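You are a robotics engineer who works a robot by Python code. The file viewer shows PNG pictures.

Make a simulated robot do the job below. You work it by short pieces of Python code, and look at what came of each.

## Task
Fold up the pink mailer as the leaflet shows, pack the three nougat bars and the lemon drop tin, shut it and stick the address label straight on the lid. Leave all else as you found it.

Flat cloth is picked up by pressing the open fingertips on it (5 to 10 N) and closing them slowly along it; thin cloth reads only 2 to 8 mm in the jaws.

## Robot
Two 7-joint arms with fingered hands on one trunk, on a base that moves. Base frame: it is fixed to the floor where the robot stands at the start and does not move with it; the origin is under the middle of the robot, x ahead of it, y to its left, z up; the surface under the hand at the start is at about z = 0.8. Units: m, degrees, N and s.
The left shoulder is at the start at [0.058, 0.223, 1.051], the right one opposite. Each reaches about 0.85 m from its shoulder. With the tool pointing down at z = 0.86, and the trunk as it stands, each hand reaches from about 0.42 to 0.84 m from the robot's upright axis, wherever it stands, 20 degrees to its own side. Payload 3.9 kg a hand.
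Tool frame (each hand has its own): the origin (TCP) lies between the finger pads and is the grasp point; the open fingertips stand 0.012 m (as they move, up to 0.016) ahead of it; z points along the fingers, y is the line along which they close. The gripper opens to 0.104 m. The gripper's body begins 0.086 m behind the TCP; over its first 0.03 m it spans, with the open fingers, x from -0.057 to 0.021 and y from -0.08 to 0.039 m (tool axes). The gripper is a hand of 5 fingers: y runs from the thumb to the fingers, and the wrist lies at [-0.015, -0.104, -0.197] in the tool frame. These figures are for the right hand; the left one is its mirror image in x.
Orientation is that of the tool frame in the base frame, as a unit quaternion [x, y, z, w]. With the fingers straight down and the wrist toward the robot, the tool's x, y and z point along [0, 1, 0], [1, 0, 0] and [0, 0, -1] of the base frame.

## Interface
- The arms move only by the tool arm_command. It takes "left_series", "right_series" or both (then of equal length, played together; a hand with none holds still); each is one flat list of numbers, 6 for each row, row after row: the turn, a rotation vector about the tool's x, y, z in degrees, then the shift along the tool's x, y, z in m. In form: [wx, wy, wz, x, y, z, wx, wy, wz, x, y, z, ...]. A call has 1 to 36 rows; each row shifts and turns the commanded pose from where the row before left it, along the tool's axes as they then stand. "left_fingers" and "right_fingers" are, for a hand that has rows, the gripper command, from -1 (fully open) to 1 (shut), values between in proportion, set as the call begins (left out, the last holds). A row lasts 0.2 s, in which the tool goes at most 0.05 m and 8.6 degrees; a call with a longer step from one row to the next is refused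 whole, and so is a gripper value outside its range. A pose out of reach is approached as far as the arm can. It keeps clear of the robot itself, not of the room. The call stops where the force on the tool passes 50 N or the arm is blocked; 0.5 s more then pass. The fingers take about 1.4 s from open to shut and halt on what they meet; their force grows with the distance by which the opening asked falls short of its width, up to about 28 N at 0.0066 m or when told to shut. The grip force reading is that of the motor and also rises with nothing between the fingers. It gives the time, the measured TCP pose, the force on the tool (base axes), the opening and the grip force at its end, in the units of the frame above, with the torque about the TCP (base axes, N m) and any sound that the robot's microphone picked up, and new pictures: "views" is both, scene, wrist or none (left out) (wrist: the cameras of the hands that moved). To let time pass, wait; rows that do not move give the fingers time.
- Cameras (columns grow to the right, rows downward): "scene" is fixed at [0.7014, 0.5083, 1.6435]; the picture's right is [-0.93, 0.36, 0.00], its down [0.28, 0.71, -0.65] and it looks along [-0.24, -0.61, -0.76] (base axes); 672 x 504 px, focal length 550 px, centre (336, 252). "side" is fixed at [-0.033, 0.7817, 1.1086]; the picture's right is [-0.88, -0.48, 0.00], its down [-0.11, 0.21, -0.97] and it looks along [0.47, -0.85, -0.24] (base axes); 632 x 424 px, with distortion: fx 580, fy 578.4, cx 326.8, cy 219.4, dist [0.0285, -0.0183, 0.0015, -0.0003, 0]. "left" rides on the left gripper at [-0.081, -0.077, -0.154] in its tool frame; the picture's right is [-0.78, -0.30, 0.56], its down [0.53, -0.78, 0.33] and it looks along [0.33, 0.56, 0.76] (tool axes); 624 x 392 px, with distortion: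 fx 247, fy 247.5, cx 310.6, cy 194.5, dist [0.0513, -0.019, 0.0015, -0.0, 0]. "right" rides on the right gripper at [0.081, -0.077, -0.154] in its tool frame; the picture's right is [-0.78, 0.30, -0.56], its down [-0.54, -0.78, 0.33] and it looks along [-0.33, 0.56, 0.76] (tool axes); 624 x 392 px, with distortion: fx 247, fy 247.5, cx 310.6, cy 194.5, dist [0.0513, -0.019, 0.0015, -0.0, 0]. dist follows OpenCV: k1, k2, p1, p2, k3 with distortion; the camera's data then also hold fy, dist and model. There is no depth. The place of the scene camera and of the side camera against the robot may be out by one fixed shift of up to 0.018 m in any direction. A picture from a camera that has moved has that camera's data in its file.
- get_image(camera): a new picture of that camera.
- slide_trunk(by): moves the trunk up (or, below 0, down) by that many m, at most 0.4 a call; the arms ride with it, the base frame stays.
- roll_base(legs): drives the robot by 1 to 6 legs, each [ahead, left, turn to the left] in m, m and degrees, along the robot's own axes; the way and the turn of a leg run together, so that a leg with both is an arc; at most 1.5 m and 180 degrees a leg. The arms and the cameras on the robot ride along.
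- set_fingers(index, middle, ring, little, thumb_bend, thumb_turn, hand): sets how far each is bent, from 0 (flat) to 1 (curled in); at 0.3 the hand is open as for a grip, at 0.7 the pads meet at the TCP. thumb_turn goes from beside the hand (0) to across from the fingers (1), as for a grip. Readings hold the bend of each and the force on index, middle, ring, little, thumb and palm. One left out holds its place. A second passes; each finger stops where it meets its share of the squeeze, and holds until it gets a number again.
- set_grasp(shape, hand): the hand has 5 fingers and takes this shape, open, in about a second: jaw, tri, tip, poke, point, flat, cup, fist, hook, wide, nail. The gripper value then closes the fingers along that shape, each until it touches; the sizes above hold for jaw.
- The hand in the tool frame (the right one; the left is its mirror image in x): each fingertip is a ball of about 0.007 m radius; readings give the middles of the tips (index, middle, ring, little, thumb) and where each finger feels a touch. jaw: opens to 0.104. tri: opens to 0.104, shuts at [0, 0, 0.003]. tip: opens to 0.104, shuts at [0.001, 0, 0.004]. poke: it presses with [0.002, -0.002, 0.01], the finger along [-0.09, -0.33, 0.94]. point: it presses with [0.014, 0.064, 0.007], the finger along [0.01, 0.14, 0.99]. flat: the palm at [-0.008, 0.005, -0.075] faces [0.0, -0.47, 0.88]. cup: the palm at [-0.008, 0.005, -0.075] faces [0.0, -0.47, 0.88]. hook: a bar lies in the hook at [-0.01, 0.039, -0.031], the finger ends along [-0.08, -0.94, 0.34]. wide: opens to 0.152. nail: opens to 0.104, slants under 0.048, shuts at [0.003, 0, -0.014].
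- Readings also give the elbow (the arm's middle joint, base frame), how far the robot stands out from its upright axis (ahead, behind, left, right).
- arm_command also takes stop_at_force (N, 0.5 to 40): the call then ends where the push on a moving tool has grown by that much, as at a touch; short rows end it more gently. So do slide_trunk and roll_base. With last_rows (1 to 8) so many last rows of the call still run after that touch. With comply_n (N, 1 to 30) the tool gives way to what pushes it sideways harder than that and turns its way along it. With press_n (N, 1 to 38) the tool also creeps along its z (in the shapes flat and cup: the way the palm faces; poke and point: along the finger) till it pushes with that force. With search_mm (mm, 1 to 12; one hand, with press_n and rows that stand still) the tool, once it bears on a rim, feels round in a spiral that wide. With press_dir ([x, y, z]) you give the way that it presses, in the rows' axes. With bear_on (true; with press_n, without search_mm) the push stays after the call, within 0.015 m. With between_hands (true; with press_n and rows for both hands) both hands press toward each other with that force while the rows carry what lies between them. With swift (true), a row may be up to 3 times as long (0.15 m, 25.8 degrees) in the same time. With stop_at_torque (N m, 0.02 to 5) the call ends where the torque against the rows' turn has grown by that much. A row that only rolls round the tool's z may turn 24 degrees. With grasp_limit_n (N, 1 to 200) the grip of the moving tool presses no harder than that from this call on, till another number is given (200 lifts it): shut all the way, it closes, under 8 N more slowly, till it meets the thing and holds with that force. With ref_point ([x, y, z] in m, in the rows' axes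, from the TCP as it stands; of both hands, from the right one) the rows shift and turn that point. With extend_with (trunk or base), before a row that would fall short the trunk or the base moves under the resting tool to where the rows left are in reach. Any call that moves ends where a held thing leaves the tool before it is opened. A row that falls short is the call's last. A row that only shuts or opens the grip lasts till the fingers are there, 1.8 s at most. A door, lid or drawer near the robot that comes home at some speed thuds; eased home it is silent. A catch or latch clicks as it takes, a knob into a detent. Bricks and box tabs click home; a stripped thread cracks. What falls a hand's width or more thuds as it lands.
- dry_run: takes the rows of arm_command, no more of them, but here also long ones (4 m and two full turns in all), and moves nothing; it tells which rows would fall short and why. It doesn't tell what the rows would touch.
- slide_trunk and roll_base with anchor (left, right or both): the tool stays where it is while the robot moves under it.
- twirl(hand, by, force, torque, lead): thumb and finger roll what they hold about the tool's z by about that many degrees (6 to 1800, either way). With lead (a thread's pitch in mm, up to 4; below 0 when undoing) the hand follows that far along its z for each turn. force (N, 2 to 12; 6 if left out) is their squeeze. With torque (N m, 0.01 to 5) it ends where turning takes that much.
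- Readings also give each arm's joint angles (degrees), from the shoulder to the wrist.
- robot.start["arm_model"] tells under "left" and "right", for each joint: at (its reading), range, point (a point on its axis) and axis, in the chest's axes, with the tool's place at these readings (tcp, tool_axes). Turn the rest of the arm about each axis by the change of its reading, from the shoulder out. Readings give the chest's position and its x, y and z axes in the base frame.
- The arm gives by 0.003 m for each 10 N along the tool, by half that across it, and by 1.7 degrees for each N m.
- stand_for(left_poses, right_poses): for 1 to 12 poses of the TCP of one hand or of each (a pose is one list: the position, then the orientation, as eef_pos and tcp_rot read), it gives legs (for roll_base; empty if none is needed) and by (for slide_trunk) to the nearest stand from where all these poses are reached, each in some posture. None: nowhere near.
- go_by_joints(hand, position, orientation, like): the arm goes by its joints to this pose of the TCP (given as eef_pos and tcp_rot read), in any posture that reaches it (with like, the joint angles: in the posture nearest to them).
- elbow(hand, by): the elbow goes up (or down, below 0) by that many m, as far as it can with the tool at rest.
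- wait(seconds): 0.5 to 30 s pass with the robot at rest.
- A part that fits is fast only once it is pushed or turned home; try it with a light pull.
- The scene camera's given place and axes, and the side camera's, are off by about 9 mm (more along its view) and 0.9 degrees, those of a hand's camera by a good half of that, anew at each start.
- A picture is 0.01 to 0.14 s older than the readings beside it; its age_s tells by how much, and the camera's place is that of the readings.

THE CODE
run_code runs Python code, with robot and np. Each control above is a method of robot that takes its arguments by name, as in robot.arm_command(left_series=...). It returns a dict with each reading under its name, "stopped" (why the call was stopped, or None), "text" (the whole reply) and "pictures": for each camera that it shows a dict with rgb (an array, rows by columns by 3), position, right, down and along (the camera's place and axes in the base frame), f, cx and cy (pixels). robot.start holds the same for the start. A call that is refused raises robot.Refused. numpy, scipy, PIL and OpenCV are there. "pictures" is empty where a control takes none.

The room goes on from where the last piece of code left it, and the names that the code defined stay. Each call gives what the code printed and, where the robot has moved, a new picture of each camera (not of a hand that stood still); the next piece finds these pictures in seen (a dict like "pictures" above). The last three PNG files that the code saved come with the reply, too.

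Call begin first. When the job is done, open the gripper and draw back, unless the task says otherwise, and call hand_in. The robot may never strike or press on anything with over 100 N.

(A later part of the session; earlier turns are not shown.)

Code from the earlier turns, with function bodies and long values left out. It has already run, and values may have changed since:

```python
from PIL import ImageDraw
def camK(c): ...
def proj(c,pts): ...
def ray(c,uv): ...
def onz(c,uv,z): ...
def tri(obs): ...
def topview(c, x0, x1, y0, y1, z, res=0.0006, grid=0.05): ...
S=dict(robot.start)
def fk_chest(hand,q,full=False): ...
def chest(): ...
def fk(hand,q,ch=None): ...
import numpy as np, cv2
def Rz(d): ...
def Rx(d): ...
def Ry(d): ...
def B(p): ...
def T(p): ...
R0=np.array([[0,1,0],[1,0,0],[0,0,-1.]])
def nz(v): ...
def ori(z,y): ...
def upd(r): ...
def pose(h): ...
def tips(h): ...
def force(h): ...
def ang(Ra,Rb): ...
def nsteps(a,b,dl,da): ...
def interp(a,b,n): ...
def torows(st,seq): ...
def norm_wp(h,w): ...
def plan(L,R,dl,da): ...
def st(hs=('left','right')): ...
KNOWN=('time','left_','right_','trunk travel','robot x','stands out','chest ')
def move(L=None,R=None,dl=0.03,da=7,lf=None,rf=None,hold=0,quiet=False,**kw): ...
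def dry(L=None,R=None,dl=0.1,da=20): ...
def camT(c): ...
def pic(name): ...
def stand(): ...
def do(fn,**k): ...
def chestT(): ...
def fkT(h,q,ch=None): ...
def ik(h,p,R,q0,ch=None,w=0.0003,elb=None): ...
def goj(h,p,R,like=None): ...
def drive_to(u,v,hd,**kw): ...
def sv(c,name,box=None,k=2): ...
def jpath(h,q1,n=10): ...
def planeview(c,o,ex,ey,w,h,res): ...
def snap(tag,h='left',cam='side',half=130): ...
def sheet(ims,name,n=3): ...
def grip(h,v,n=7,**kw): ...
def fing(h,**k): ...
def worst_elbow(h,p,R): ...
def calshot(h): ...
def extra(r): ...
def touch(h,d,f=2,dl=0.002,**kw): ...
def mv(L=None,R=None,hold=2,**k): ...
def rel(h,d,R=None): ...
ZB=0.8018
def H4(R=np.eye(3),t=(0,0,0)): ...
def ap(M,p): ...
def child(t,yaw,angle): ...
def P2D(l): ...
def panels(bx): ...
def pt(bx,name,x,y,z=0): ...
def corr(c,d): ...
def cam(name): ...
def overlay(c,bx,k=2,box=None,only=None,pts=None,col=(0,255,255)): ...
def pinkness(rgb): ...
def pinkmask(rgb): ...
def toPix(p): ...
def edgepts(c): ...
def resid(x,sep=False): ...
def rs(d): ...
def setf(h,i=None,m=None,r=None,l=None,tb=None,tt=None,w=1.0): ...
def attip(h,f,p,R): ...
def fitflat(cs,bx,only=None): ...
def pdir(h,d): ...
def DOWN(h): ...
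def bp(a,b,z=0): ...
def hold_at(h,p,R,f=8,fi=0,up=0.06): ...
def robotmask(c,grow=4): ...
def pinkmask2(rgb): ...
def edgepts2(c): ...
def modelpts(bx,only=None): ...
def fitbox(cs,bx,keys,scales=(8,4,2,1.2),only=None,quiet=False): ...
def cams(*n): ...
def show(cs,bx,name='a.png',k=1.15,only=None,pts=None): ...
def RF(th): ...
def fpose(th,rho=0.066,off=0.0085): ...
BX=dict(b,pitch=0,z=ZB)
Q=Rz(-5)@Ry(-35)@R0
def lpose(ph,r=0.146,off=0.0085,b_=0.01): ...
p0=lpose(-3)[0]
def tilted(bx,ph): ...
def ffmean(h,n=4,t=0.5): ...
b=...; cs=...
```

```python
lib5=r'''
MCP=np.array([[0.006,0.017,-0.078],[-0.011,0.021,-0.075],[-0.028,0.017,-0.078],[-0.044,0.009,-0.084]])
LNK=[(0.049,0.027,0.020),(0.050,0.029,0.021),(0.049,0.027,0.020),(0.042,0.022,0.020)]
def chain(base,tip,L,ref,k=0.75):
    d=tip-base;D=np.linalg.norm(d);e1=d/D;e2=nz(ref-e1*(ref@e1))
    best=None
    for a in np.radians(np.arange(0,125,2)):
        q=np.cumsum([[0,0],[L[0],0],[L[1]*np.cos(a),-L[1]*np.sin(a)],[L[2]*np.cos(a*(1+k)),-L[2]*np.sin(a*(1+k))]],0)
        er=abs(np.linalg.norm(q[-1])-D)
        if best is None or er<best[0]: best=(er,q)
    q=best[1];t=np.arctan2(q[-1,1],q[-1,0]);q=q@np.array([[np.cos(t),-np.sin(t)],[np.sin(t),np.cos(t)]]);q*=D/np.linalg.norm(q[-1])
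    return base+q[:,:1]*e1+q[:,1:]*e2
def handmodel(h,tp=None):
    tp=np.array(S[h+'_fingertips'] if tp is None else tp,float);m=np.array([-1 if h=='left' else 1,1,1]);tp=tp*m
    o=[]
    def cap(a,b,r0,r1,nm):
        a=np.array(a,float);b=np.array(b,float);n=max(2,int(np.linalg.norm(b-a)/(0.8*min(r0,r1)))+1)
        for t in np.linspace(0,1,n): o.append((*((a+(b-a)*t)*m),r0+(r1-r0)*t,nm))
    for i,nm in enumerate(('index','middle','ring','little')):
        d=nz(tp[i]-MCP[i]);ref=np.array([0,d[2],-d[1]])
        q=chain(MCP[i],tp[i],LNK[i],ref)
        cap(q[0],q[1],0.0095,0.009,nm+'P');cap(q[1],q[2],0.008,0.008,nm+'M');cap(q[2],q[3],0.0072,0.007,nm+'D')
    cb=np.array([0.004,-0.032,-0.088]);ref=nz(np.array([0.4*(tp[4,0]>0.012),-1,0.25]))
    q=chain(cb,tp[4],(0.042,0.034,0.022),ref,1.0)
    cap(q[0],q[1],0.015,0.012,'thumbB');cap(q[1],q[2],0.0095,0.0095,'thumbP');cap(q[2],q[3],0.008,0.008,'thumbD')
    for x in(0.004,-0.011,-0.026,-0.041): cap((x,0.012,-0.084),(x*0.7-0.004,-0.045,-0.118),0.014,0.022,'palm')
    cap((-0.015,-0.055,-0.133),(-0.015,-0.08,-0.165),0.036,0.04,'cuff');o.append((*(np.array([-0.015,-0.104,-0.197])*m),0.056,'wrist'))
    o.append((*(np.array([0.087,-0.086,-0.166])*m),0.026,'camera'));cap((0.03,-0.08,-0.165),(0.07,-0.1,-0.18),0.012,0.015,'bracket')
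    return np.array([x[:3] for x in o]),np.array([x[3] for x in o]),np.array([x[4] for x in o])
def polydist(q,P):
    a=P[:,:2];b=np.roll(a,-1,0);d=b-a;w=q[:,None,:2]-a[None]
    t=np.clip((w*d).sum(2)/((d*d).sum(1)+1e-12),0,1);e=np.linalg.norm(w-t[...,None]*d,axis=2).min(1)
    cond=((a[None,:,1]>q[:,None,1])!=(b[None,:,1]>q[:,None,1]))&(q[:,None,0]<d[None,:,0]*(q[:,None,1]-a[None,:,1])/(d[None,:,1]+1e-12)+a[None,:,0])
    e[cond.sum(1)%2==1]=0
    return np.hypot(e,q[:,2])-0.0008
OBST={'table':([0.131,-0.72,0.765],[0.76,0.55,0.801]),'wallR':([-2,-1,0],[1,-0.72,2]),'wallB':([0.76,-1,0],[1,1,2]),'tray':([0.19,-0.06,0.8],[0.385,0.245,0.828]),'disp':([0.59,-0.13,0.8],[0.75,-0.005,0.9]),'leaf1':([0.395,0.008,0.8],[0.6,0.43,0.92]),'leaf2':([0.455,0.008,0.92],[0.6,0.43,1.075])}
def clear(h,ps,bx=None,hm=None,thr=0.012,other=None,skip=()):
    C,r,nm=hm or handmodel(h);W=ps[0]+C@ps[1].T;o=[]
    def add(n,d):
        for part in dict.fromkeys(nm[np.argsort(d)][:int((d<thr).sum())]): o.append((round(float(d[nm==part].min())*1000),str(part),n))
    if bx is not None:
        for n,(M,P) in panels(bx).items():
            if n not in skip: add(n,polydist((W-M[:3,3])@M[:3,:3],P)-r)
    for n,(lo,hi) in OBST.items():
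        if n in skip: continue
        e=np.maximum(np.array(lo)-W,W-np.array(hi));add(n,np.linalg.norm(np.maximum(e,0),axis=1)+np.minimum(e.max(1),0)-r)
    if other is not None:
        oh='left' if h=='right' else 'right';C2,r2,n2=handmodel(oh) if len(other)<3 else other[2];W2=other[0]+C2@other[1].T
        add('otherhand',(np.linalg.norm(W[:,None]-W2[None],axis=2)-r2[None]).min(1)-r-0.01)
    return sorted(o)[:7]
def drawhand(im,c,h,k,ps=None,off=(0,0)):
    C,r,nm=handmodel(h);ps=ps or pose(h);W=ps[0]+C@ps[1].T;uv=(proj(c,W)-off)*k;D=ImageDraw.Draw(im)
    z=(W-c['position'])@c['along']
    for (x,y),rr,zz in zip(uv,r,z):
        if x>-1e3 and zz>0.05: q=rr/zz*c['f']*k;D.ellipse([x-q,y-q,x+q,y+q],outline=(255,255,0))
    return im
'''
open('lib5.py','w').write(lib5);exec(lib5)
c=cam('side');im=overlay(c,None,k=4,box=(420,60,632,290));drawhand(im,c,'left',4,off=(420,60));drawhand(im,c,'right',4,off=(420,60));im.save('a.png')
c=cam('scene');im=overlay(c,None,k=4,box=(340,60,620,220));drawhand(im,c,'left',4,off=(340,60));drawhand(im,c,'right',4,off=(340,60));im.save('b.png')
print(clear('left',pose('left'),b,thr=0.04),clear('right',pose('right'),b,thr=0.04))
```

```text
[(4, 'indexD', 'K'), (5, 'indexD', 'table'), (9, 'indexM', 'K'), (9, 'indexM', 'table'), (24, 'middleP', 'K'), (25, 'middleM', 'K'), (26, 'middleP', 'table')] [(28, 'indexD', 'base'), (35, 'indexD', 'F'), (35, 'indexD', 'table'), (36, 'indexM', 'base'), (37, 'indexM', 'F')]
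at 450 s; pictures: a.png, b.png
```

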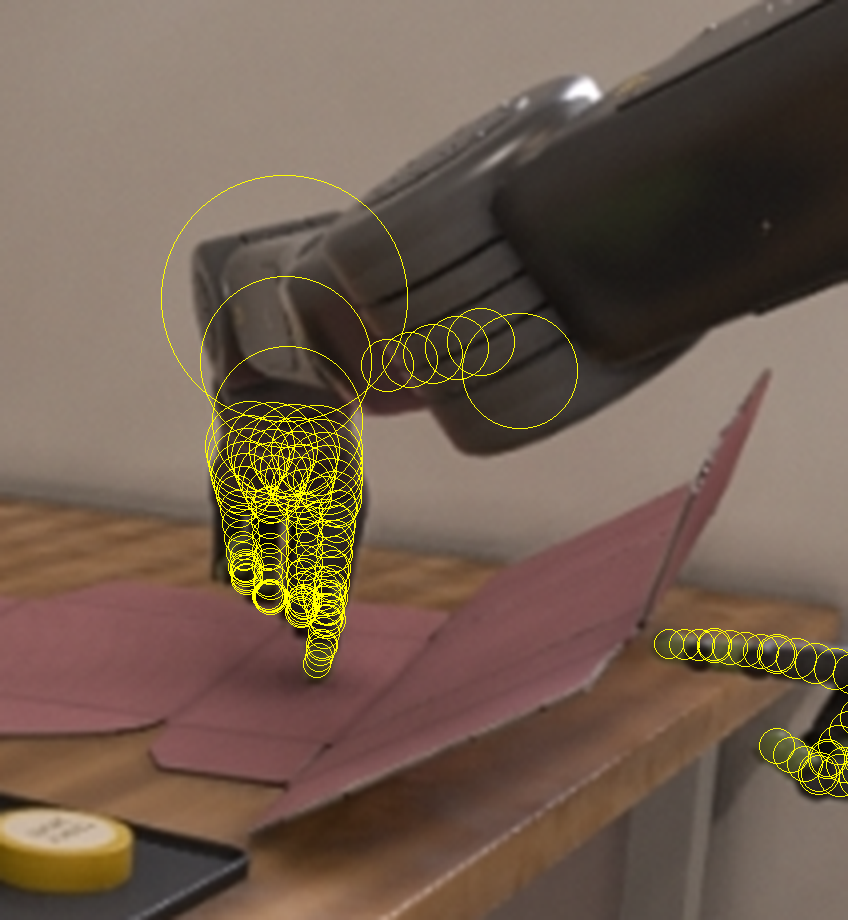

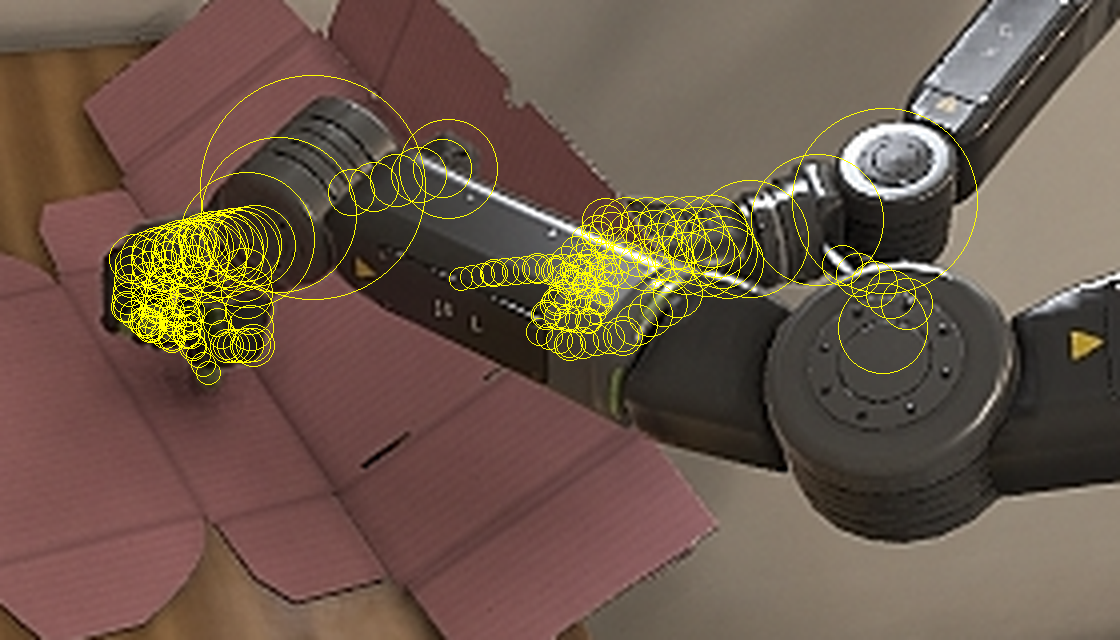

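```python
st()
mv(R=[rel('right',[-0.07,0,0])],dl=0.015)
mv(R=[rel('right',[-0.07,-0.02,0.1])],dl=0.02)
BT=dict(b);q=pt(BT,'base',0.0775,0);yaw=BT['yaw'];c0=q-Rz(yaw)@[0.0775,0,0]
BX=dict(BT,u=c0[0],v=c0[1],z=ZB,pitch=0,K=35,lid=0,F=39.5);print(BX)
mv(L=rel('left',[0,0,0.02]))
QL=pose('left')[1]
w=[attip('left',0,bp(0.10,0.0,0.06),QL),attip('left',0,bp(0.035,0.0,0.06),QL)]
for p in w: print(clear('left',p,BT))
mv(L=w,dl=0.015)
cs=cams();show(cs,BT)
```

```text
L p [ 0.2964 -0.3504  0.8101] z [ 0.   -0.01 -1.  ] y [ 0.31 -0.95  0.01] F [ 1.  -0.  18.1] gap 0.0 ff [18.4, 0.1, 0.0, 0.0, 0.0, 0.0] elb [ 0.1  -0.    1.05] q [65, 9, -59, 39, 67, -50, -22]
R p [ 0.0656 -0.3732  0.7667] z [ 0.57 -0.05 -0.82] y [ 0.82 -0.07  0.57] F [ 0.6 -1.3  0.4] gap 0.0513 ff [0.0, 0.0, 0.0, 0.0, 0.1, 0.0] elb [-0.37 -0.53  0.98] q [42, 41, -87, 102, -39, -40, 99]
R p [-0.0039 -0.3732  0.7658] z [ 0.57 -0.05 -0.82] y [ 0.82 -0.07  0.57] F [ 0.1  0.  -0.4] gap 0.0513 ff [0.1, 0.0, 0.0, 0.0, 0.0, 0.0] elb [-0.42 -0.54  0.99] q [36, 50, -87, 112, -47, -43, 102]
R p [-0.0746 -0.3927  0.8672] z [ 0.57 -0.05 -0.82] y [ 0.82 -0.07  0.57] F [-0.2 -0.5 -0.9] gap 0.0513 ff [0.1, 0.0, 0.0, 0.0, 0.0, 0.0] elb [-0.49 -0.57  1.08] q [40, 70, -88, 135, -39, -44, 98]
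{'F': 39.5, 'K': 35, 'eFL': 0, 'eFR': 0, 'eKL': 0, 'eKR': 0, 'L': 0, 'R': 0, 'L1': 0, 'L2': 0, 'R1': 0, 'R2': 0, 'lid': 0, 'wL': 0, 'wR': 0, 'tuck': 0, 'u': np.float64(0.1843968533381176), 'v': np.float64(-0.3710452768124685), 'yaw': 10.593936376971177, 'pitch': 0, 'z': 0.8018}
L p [ 0.2977 -0.3456  0.8171] z [ 0.  0. -1.] y [ 0.31 -0.95  0.  ] F [-1.1 -0.2  0. ] gap 0.0 ff [0.0, 0.1, 0.1, 0.0, 0.1, 0.1] elb [0.1  0.   1.04] q [66, 11, -59, 42, 66, -51, -20]
  err left [ 0.0014  0.0044 -0.0131] 0.6
[]
[]
L p [ 0.2188 -0.3661  0.8659] z [ 0.  0. -1.] y [ 0.31 -0.95  0.  ] F [ 0.  -0.7 -0.3] gap 0.0 ff [0.1, 0.0, 0.0, 0.0, 0.0, 0.0] elb [0.11 0.03 1.04] q [65, 16, -63, 68, 56, -59, 4]
  err left [-0.0018 -0.0017  0.0009] 0.0
at 458 s; pictures: scene, right, left, side, a.png
```

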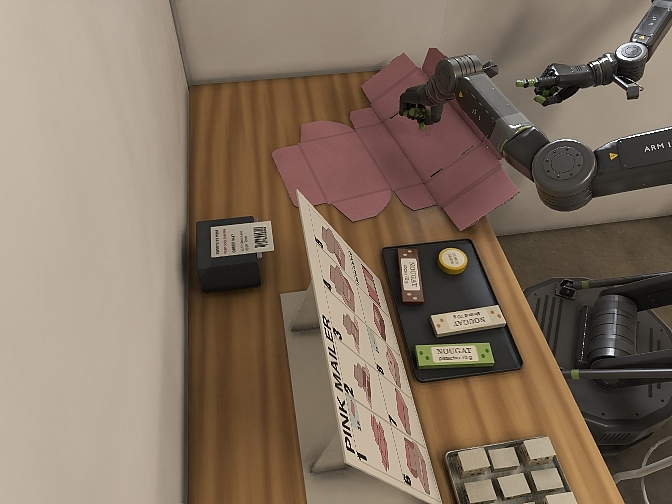

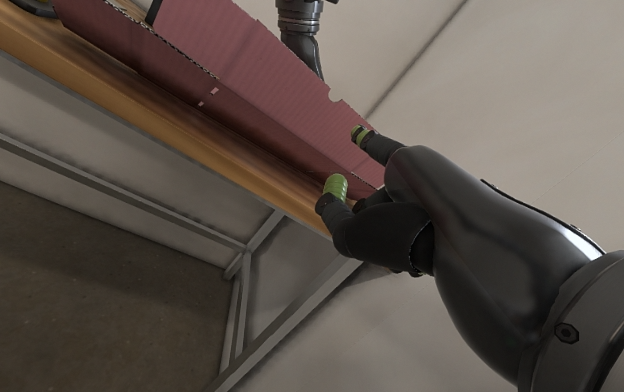

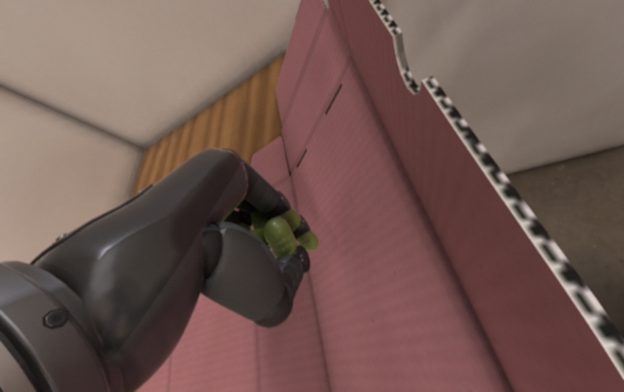

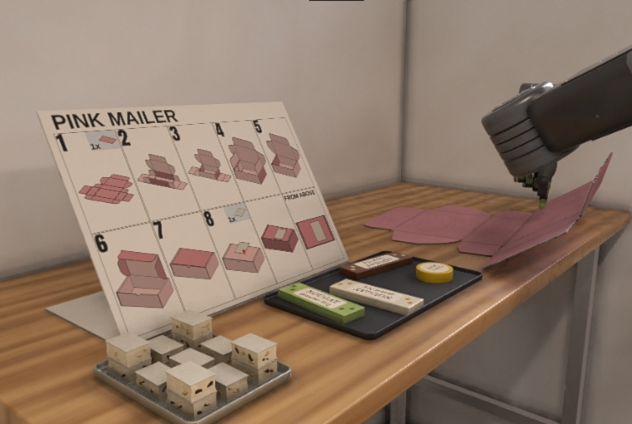

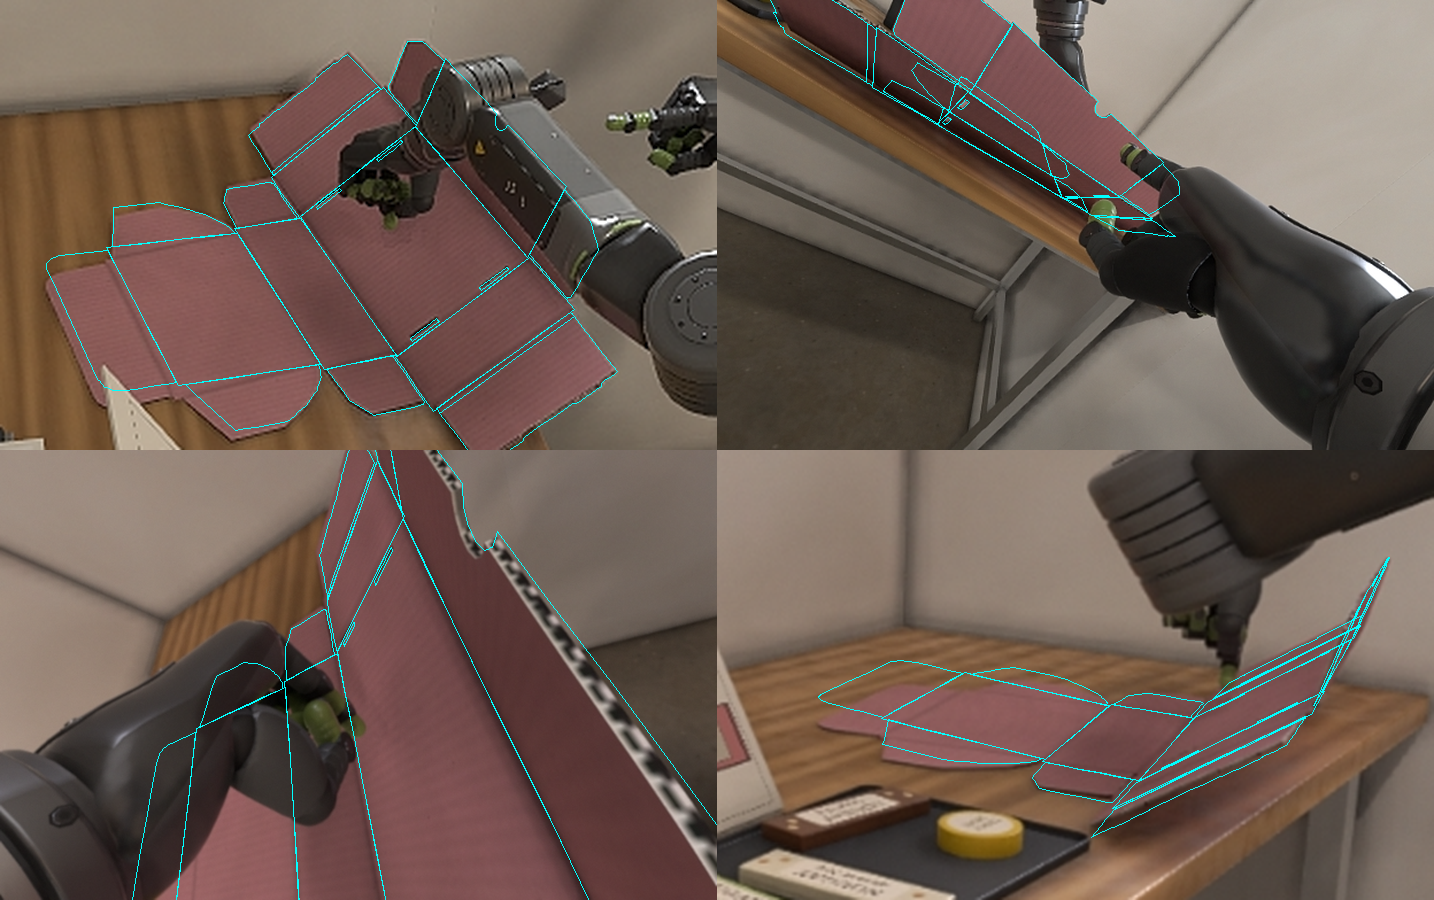

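```python
mv(L=attip('left',0,bp(0.033,0.0,0.02),QL),dl=0.003)
touch('left',[0,0,-0.02],2,0.0015);st(['left'])
mv(L=rel('left',[0,0,0]),hold=3,press_n=6,press_dir=DOWN('left'))
cs=cams();BX=fitbox(cs,dict(BX,K=33,lid=-3),['u','v','yaw','F','K','lid']);show(cs,BX)
```

```text
L p [ 0.2177 -0.3621  0.8228] z [ 0.  0. -1.] y [ 0.31 -0.95  0.  ] F [ 0.4  1.  -0.1] gap 0.0 ff [0.0, 0.0, 0.1, 0.0, 0.1, 0.0] elb [0.1  0.03 1.02] q [61, 15, -64, 65, 55, -55, 2]
  err left [-0.0007  0.001  -0.0021] 0.0
  >> stopped in row 10 (left hand): the force on the tool changed by as much as was asked; the commanded pose now lies on the row's line, as far along as the tool got
STOPPED stopped in row 10 (left hand): the force on the tool changed by as much as was asked; the commanded pose now lies on the row's line, as far along as the tool got
L p [ 0.2169 -0.363   0.8137] z [ 0.  0. -1.] y [ 0.3  -0.95 -0.  ] F [0.4 0.1 1.8] gap 0.0 ff [0.9, 0.1, 0.1, 0.1, 0.1, 0.0] elb [0.09 0.02 1.02] q [60, 14, -64, 64, 55, -54, 1]
L p [ 0.2173 -0.3634  0.8136] z [-0.   -0.01 -1.  ] y [ 0.31 -0.95  0.01] F [-0.7 -0.5  6.2] gap 0.0 ff [5.3, 0.0, 0.1, 0.1, 0.1, 0.1] elb [0.09 0.03 1.02] q [60, 14, -64, 64, 55, -53, 1]
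fit {'u': 0.1849, 'v': -0.372, 'yaw': 10.1, 'F': 45.0, 'K': 32.0, 'lid': -2.4} inl [463, 841, 388, 327] / [694, 866, 759, 934] med 0.58
at 466 s; pictures: scene, left, side, a.png
```

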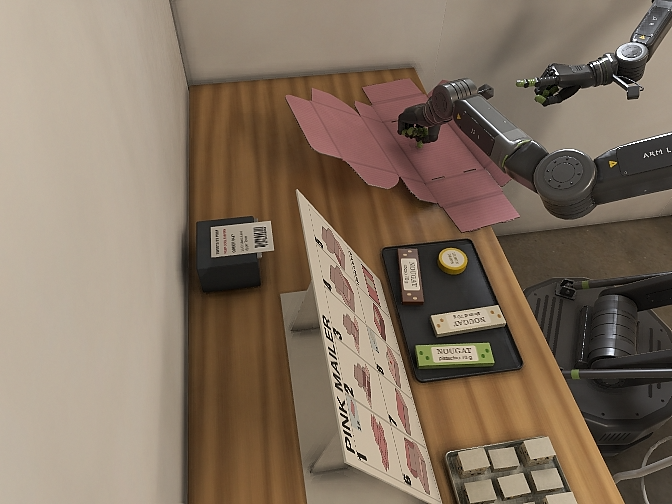

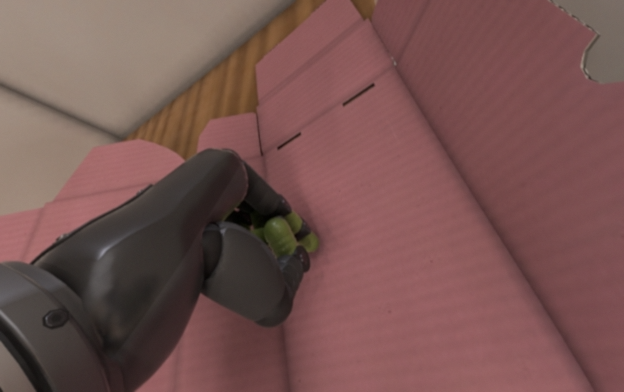

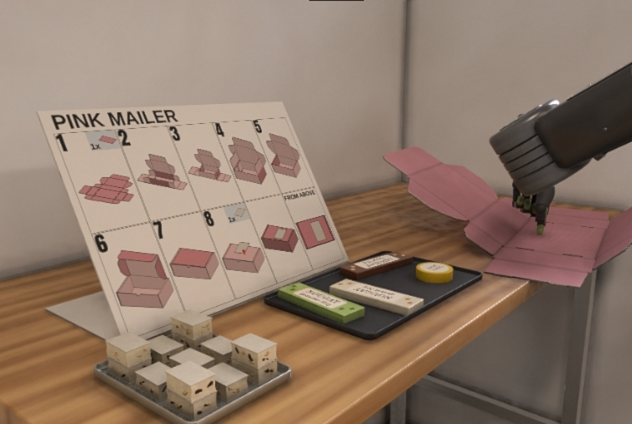

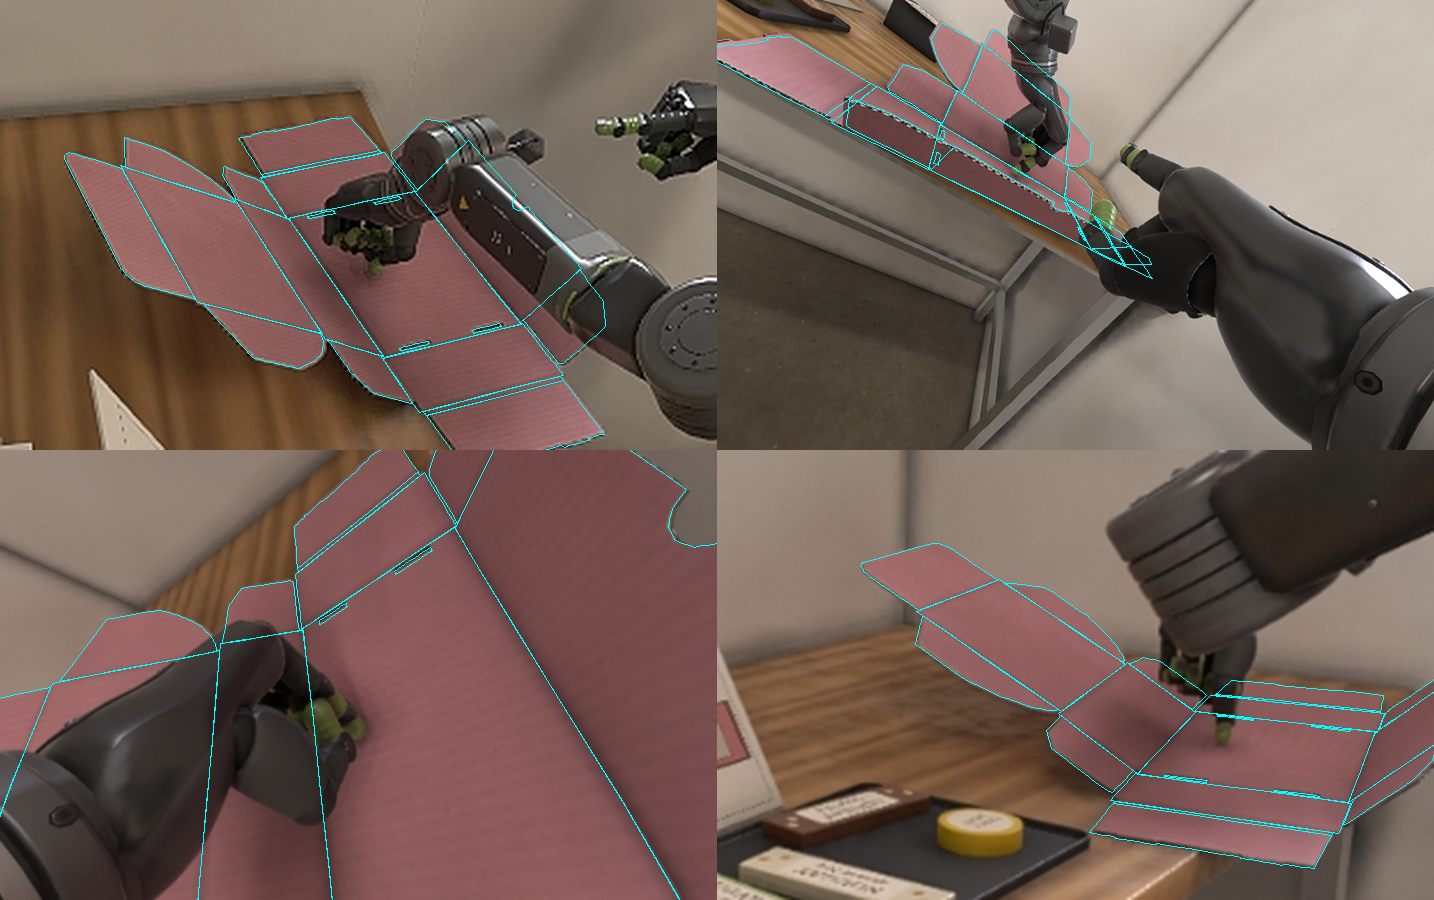

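```python
do('set_grasp',shape='point',hand='right');do('wait',seconds=1.5);print(S['right_fingertips'],S['right_bend'])
TP_point=np.array(S['right_fingertips'])
TP_point0=np.array([[0.0125,0.0981,-0.0265],[-0.0099,-0.0071,-0.0577],[-0.0251,-0.0096,-0.0637],[-0.0369,-0.0097,-0.066],[0.0181,0.0311,-0.026]])
MIR=np.array([-1,1,1])
def att(tp,f,p,R): return (np.array(p)-R@tp[f],R)
for a_,yw,pi in((0.02,0,0),(0.02,0,-10),(0.01,5,0),(0.02,15,5),(0.0,10,5)):
    ps=attip('right',0,bp(a_,-0.05,0.009),Rz(yw)@Ry(pi)@R0)
    print(a_,yw,pi,ik('right',*ps,S['right_joint angles'])[1].round(4),worst_elbow('right',*ps),clear('right',ps,BX,other=pose('left'),skip=('table','base')),clear('right',ps,dict(BX,K=122,lid=14),skip=('table','base')))
hmL=handmodel('left',TP_point0*MIR)
def lidpose(K,yw,pi,ro,dl_=None):
    d=min(12,max(-3,(K-30)*0.8-3)) if dl_ is None else dl_
    b_=dict(BX,K=K,lid=d);R=Rz(yw)@Ry(pi)@Rx(ro)@Ry(-33.5)@R0
    return att(TP_point0*MIR,0,pt(b_,'tuck',0.035,0.078,-0.0085),R),b_
for K in(28,50,75,100,122):
    for yw,pi,ro in((-80,0,0),(-70,0,0),(-70,0,25),(-70,0,-25),(-60,10,0)):
        ps,b_=lidpose(K,yw,pi,ro);q,e,ea,pts=ik('left',*ps,S['left_joint angles'])
        print(K,yw,pi,ro,round(e,3),q.round(),[x for x in clear('left',ps,b_,hmL) if x[1] not in('indexD',)][:4])
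```

```text
[[0.0139, 0.0591, 0.0029], [-0.0099, -0.0071, -0.0577], [-0.0251, -0.0096, -0.0637], [-0.0369, -0.0097, -0.066], [0.0175, 0.0312, -0.0263]] [0.29, 1.0, 1.0, 1.0, 0.99, 0.87]
0.02 0 0 0.0 (np.float64(-0.531), np.float64(0.519)) [(-7, 'camera', 'otherhand'), (3, 'indexM', 'otherhand'), (5, 'indexD', 'otherhand'), (7, 'indexP', 'otherhand')] [(-32, 'wrist', 'tuck'), (-10, 'cuff', 'tuck'), (-5, 'camera', 'tuck'), (0, 'cuff', 'lid'), (7, 'bracket', 'tuck'), (9, 'palm', 'lid'), (12, 'camera', 'lid')]
0.02 0 -10 0.0 (np.float64(-0.541), np.float64(0.502)) [(5, 'indexM', 'otherhand'), (6, 'indexD', 'otherhand'), (11, 'indexP', 'otherhand')] []
0.01 5 0 0.0 (np.float64(-0.538), np.float64(0.519)) [(9, 'indexM', 'otherhand'), (10, 'indexD', 'otherhand')] [(-23, 'wrist', 'tuck'), (-4, 'cuff', 'tuck'), (6, 'cuff', 'lid'), (7, 'camera', 'tuck')]
0.02 15 5 0.0 (np.float64(-0.52), np.float64(0.555)) [(2, 'indexM', 'otherhand'), (4, 'indexD', 'otherhand'), (5, 'indexP', 'otherhand')] [(-54, 'wrist', 'tuck'), (-33, 'cuff', 'tuck'), (-20, 'cuff', 'lid'), (-10, 'camera', 'tuck'), (-8, 'cuff', 'wR'), (-3, 'bracket', 'tuck'), (-3, 'palm', 'lid')]
0.0 10 5 0.0 (np.float64(-0.535), np.float64(0.53)) [] [(-35, 'wrist', 'tuck'), (-17, 'cuff', 'tuck'), (-3, 'cuff', 'lid'), (0, 'camera', 'tuck'), (9, 'bracket', 'tuck'), (12, 'cuff', 'wR')]
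28 -80 0 0 0.031 [  66.   21.  -15.    7.  100.  -57. -102.] [(-67, 'wrist', 'leaf2'), (-36, 'wrist', 'leaf1'), (-19, 'cuff', 'leaf2'), (-18, 'cuff', 'leaf1')]
28 -70 0 0 0.011 [  65.   20.  -16.    7.  103.  -52. -100.] [(-36, 'wrist', 'leaf1'), (-21, 'wrist', 'leaf2'), (-13, 'cuff', 'leaf1'), (-6, 'cuff', 'leaf2')]
28 -70 0 25 0.003 [  65.   20.  -12.    7.  103.  -47. -125.] [(-27, 'wrist', 'leaf1'), (-7, 'wrist', 'leaf2'), (-6, 'cuff', 'leaf1'), (-2, 'indexM', 'tuck')]
28 -70 0 -25 0.017 [ 64.  20. -12.   7. 101. -59. -78.] [(-51, 'wrist', 'leaf1'), (-31, 'wrist', 'leaf2'), (-15, 'cuff', 'leaf1'), (-9, 'cuff', 'leaf2')]
28 -60 10 0 0.0 [ 54.  28. -30.  41.  87. -41. -56.] [(-7, 'indexM', 'tuck'), (7, 'indexP', 'tuck'), (7, 'thumbB', 'wL'), (9, 'thumbP', 'wL')]
50 -80 0 0 0.0 [ 51.  31. -20.  56.  96. -59. -64.] [(1, 'indexM', 'tuck')]
50 -70 0 0 0.0 [ 45.  37. -26.  72.  89. -44. -45.] [(-3, 'indexM', 'tuck'), (1, 'thumbP', 'wL'), (3, 'thumbD', 'wL'), (6, 'thumbB', 'wL')]
50 -70 0 25 0.0 [ 48.  43. -36.  77.  83. -31. -55.] [(-3, 'indexM', 'tuck'), (9, 'indexP', 'tuck')]
50 -70 0 -25 0.0 [ 44.  33. -20.  68.  95. -53. -32.] [(-3, 'indexM', 'tuck'), (-2, 'thumbD', 'wL'), (-1, 'thumbP', 'wL'), (6, 'thumbB', 'wL')]
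50 -60 10 0 0.0 [ 54.  47. -46.  85.  69. -40.  -6.] [(-9, 'indexM', 'tuck'), (4, 'thumbD', 'wL'), (4, 'thumbP', 'wL'), (8, 'indexP', 'tuck')]
75 -80 0 0 0.0 [ 42.  43. -28.  91.  89. -47. -35.] [(0, 'thumbP', 'wL'), (1, 'indexM', 'tuck'), (2, 'thumbD', 'wL')]
75 -70 0 0 0.0 [ 47.  53. -45. 102.  71. -31.  -6.] [(-3, 'indexM', 'tuck'), (2, 'thumbD', 'wL'), (4, 'thumbP', 'wL'), (9, 'indexP', 'tuck')]
75 -70 0 25 0.0 [ 51.  55. -50. 105.  50. -29.  -6.] [(-3, 'indexM', 'tuck'), (4, 'thumbP', 'wL'), (6, 'thumbD', 'wL'), (9, 'indexP', 'tuck')]
75 -70 0 -25 0.0 [ 38.  46. -31.  99.  85. -39.  -2.] [(-8, 'middleP', 'wL'), (-7, 'middleM', 'wL'), (-3, 'indexM', 'tuck'), (1, 'ringM', 'wL')]
75 -60 10 0 0.0 [ 50.  50. -43. 110.  51. -51.  20.] [(-8, 'indexM', 'tuck'), (8, 'indexP', 'tuck')]
100 -80 0 0 0.0 [ 45.  54. -49. 114.  68. -30.  -2.] [(1, 'indexM', 'tuck'), (2, 'middleP', 'wL'), (3, 'middleM', 'wL'), (4, 'middleD', 'wL')]
100 -70 0 0 0.0 [ 32.  46. -36. 122.  42. -42.  17.] [(-3, 'indexM', 'tuck'), (-2, 'middleP', 'wL'), (-1, 'middleM', 'wL'), (4, 'ringP', 'wL')]
100 -70 0 25 0.0 [ 36.  48. -41. 125.  26. -45.   9.] [(-3, 'indexM', 'tuck'), (7, 'thumbD', 'wL'), (8, 'thumbP', 'wL'), (10, 'indexP', 'tuck')]
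100 -70 0 -25 0.0 [ 29.  44. -32. 120.  57. -39.  25.] [(-4, 'indexM', 'tuck'), (-3, 'littleP', 'wL'), (-2, 'littleM', 'wL'), (3, 'ringP', 'wL')]
100 -60 10 0 0.0 [ 40.  42. -40. 129.  33. -67.  33.] [(-6, 'indexM', 'tuck'), (7, 'indexP', 'tuck')]
122 -80 0 0 0.0 [ 27.  45. -43. 125.  41. -36.  11.] [(-7, 'ringM', 'wL'), (-7, 'ringP', 'wL'), (-1, 'middleP', 'wL'), (0, 'indexM', 'tuck')]
122 -70 0 0 0.0 [ 16.  34. -35. 131.  22. -48.  18.] [(-3, 'indexM', 'tuck'), (2, 'ringP', 'wL'), (3, 'ringM', 'wL'), (5, 'littleP', 'wL')]
122 -70 0 25 0.0 [ 23.  38. -43. 133.   6. -52.  12.] [(-2, 'indexM', 'tuck'), (4, 'middleP', 'wL'), (5, 'middleM', 'wL'), (10, 'indexP', 'tuck')]
122 -70 0 -25 0.0 [ 12.  31. -29. 129.  37. -45.  25.] [(-3, 'indexM', 'tuck'), (7, 'littleP', 'wL'), (9, 'indexP', 'tuck'), (10, 'littleM', 'wL')]
122 -60 10 0 0.0 [ 28.  31. -45. 137.  13. -74.  36.] [(-3, 'indexM', 'tuck'), (8, 'indexP', 'tuck')]
at 468 s; pictures: scene, right, side
```

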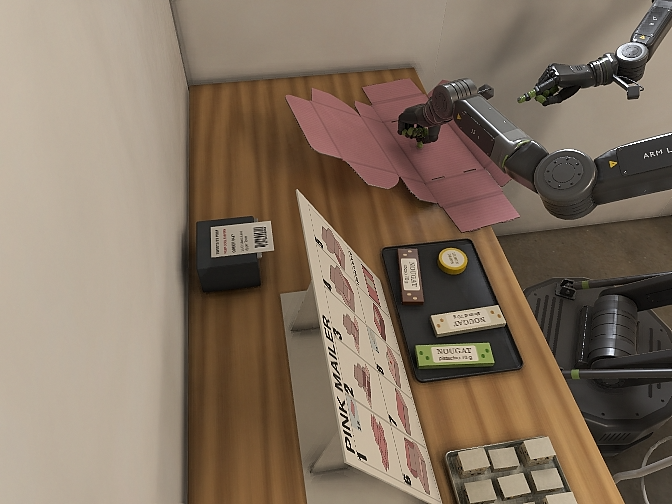

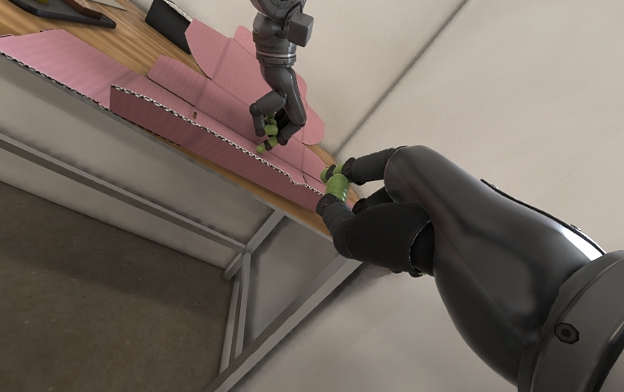

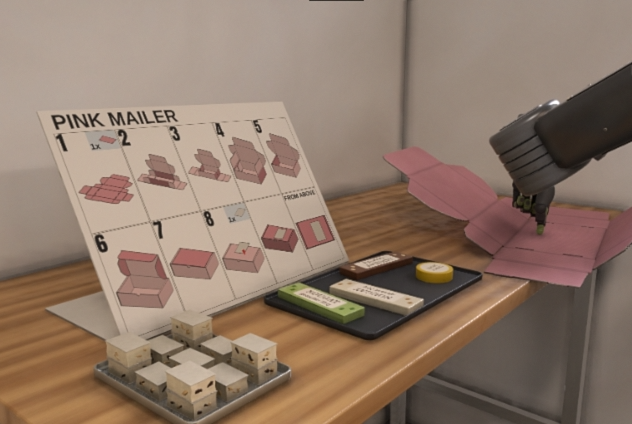

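```python
def chk(h,wps,bx=None,hm=None,other=None,skip=(),thr=0.008,start=None,ign=()):
    hm=hm or handmodel(h);cur=start or pose(h);q=S[h+'_joint angles'];ok=True
    for i,w in enumerate(wps):
        w=(np.array(w[0],float),w[1]);worst={}
        for ps in interp(cur,w,nsteps(cur,w,0.012,6)):
            for d,a,b_ in clear(h,ps,bx[i] if isinstance(bx,list) else bx,hm,thr,other,skip):
                if a not in ign: worst[(a,b_)]=min(d,worst.get((a,b_),99))
        q,e,ea,pts=ik(h,*w,q);we=worst_elbow(h,*w)
        s=sorted((d,a,b_) for (a,b_),d in worst.items())[:5]
        if s or e>0.002 or (h=='right' and we[0] is not None and we[0]<-0.62): print(' wp',i,'ik',round(e,3),'elb',we[0] if h=='right' else '',s);ok=False
        cur=w
    print('chk',h,'ok' if ok else 'see above');return ok
QR=Rz(0)@Ry(-11)@R0
w=[attip('right',0,bp(-0.12,-0.065,0.16),Ry(-25)@R0),attip('right',0,bp(0.02,-0.065,0.10),QR),attip('right',0,bp(0.02,-0.065,0.02),QR)]
chk('right',w,BX,other=pose('left'))
```

```text
chk right ok
at 468 s; pictures: none, as the robot has not moved
```

```python
mv(R=w,dl=0.02)
def bear(h,f,d=0.02):
    touch(h,[0,0,-d],2,0.0015)
    mv(**{'L' if h=='left' else 'R':rel(h,[0,0,0])},hold=4,press_n=f,press_dir=DOWN(h),bear_on=True)
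def extra(r):
    for l in r['text'].split('\n'):
        if l.strip() and not l.startswith(KNOWN) and 'joints allow' not in l and 'stops so far' not in l and not l.startswith('stopped in'): print('  >>',l)
bear('right',14)
mv(L=rel('left',[-0.01,0.02,0.06]),dl=0.015)
w=[([0.22,-0.22,0.98],Rz(-60)@Ry(-20)@R0)];chk('left',w,BX,other=pose('right'));mv(L=w)
do('set_grasp',shape='point',hand='left');setf('left',i=0.0,w=1.5)
cs=cams();BX=fitbox(cs,BX,['u','v','yaw','F','K','lid']);show(cs,BX)
hmL=handmodel('left');TPL=np.array(S['left_fingertips'])
def lidpose(K,dl_=None,back=0):
    d=min(11,max(-3,(K-30)*0.8-3)) if dl_ is None else dl_
    yw=np.interp(K,[30,55,80],[-54,-68,-72]);pi=np.interp(K,[30,55],[-10,0]);ro=np.interp(K,[30,80,120],[25,30,40])
    b_=dict(BX,K=K,lid=d);R=Rz(yw)@Ry(pi)@Rx(ro)@Ry(-33.5)@R0
    return att(TPL,0,pt(b_,'tuck',0.043,0.080,-0.0085)-back*(Rz(yw)@[1,0,0]),R),b_
app=[lidpose(45,back=0.11)[0],lidpose(24,back=0.10)[0],lidpose(24)[0]]
chk('left',app,BX,other=pose('right'))
Ks=list(range(32,121,8));chk('left',[lidpose(K)[0] for K in Ks],[lidpose(K)[1] for K in Ks],other=pose('right'),start=app[-1],ign=('indexD','indexM','indexP'),skip=('tuck',))
```

```text
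R p [ 0.1567 -0.445   0.8142] z [ 0.19  0.   -0.98] y [ 0.98 -0.    0.19] F [ 0.5  0.2 -0.1] gap 0.0 ff [0.0, 0.1, 0.1, 0.1, 0.0, 0.1] elb [-0.25 -0.55  1.11] q [78, 32, -104, 82, 42, -27, 50]
STOPPED stopped in row 14 (right hand): the force on the tool changed by as much as was asked; the commanded pose now lies on the row's line, as far along as the tool got
R p [ 0.1591 -0.4457  0.792 ] z [ 0.23  0.01 -0.97] y [0.97 0.   0.23] F [-4.6  0.2 13.3] gap 0.0 ff [12.5, 0.0, 0.0, 0.0, 0.0, 0.0] elb [-0.25 -0.54  1.08] q [74, 32, -101, 79, 37, -24, 52]
  err right [-0.0001 -0.0003 -0.0072] 2.1
L p [ 0.2079 -0.342   0.8741] z [ 0. -0. -1.] y [ 0.31 -0.95  0.  ] F [ 0.4 -0.1 -0.5] gap 0.0 ff [0.0, 0.0, 0.0, 0.0, 0.1, 0.1] elb [0.11 0.05 1.04] q [63, 20, -62, 76, 55, -62, 6]
chk left ok
L p [ 0.2204 -0.2219  0.9785] z [ 0.17 -0.3  -0.94] y [ 0.47 -0.82  0.34] F [-0.1 -0.2  0.2] gap 0.0 ff [0.0, 0.0, 0.1, 0.0, 0.0, 0.0] elb [0.1  0.22 1.04] q [53, 47, -49, 113, 45, -56, 28]
  err left [ 0.0004 -0.0019 -0.0015] 0.3
left bend [0.0, 1.0, 1.0, 1.0, 0.98, 0.87] [[-0.0119, 0.098, -0.0273], [0.0105, -0.0067, -0.0578], [0.0259, -0.0102, -0.064], [0.0368, -0.0108, -0.0667], [-0.018, 0.031, -0.0269]]
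fit {'u': 0.1844, 'v': -0.3729, 'yaw': 10.3, 'F': 44.8, 'K': 31.1, 'lid': -1.0} inl [420, 412, 573, 264] / [591, 506, 668, 963] med 0.55
 wp 1 ik 0.0 elb  [(-18, 'camera', 'tray'), (-3, 'palm', 'leaf1'), (-2, 'thumbB', 'tray'), (0, 'thumbP', 'tray'), (1, 'bracket', 'tray')]
 wp 2 ik 0.0 elb  [(-18, 'camera', 'tray'), (-7, 'wrist', 'leaf1'), (-4, 'palm', 'leaf1'), (1, 'bracket', 'tray'), (1, 'cuff', 'leaf1')]
chk left see above
 wp 0 ik 0.0 elb  [(-4, 'wrist', 'leaf1')]
chk left see above
at 487 s; pictures: scene, right, left, side, a.png
```

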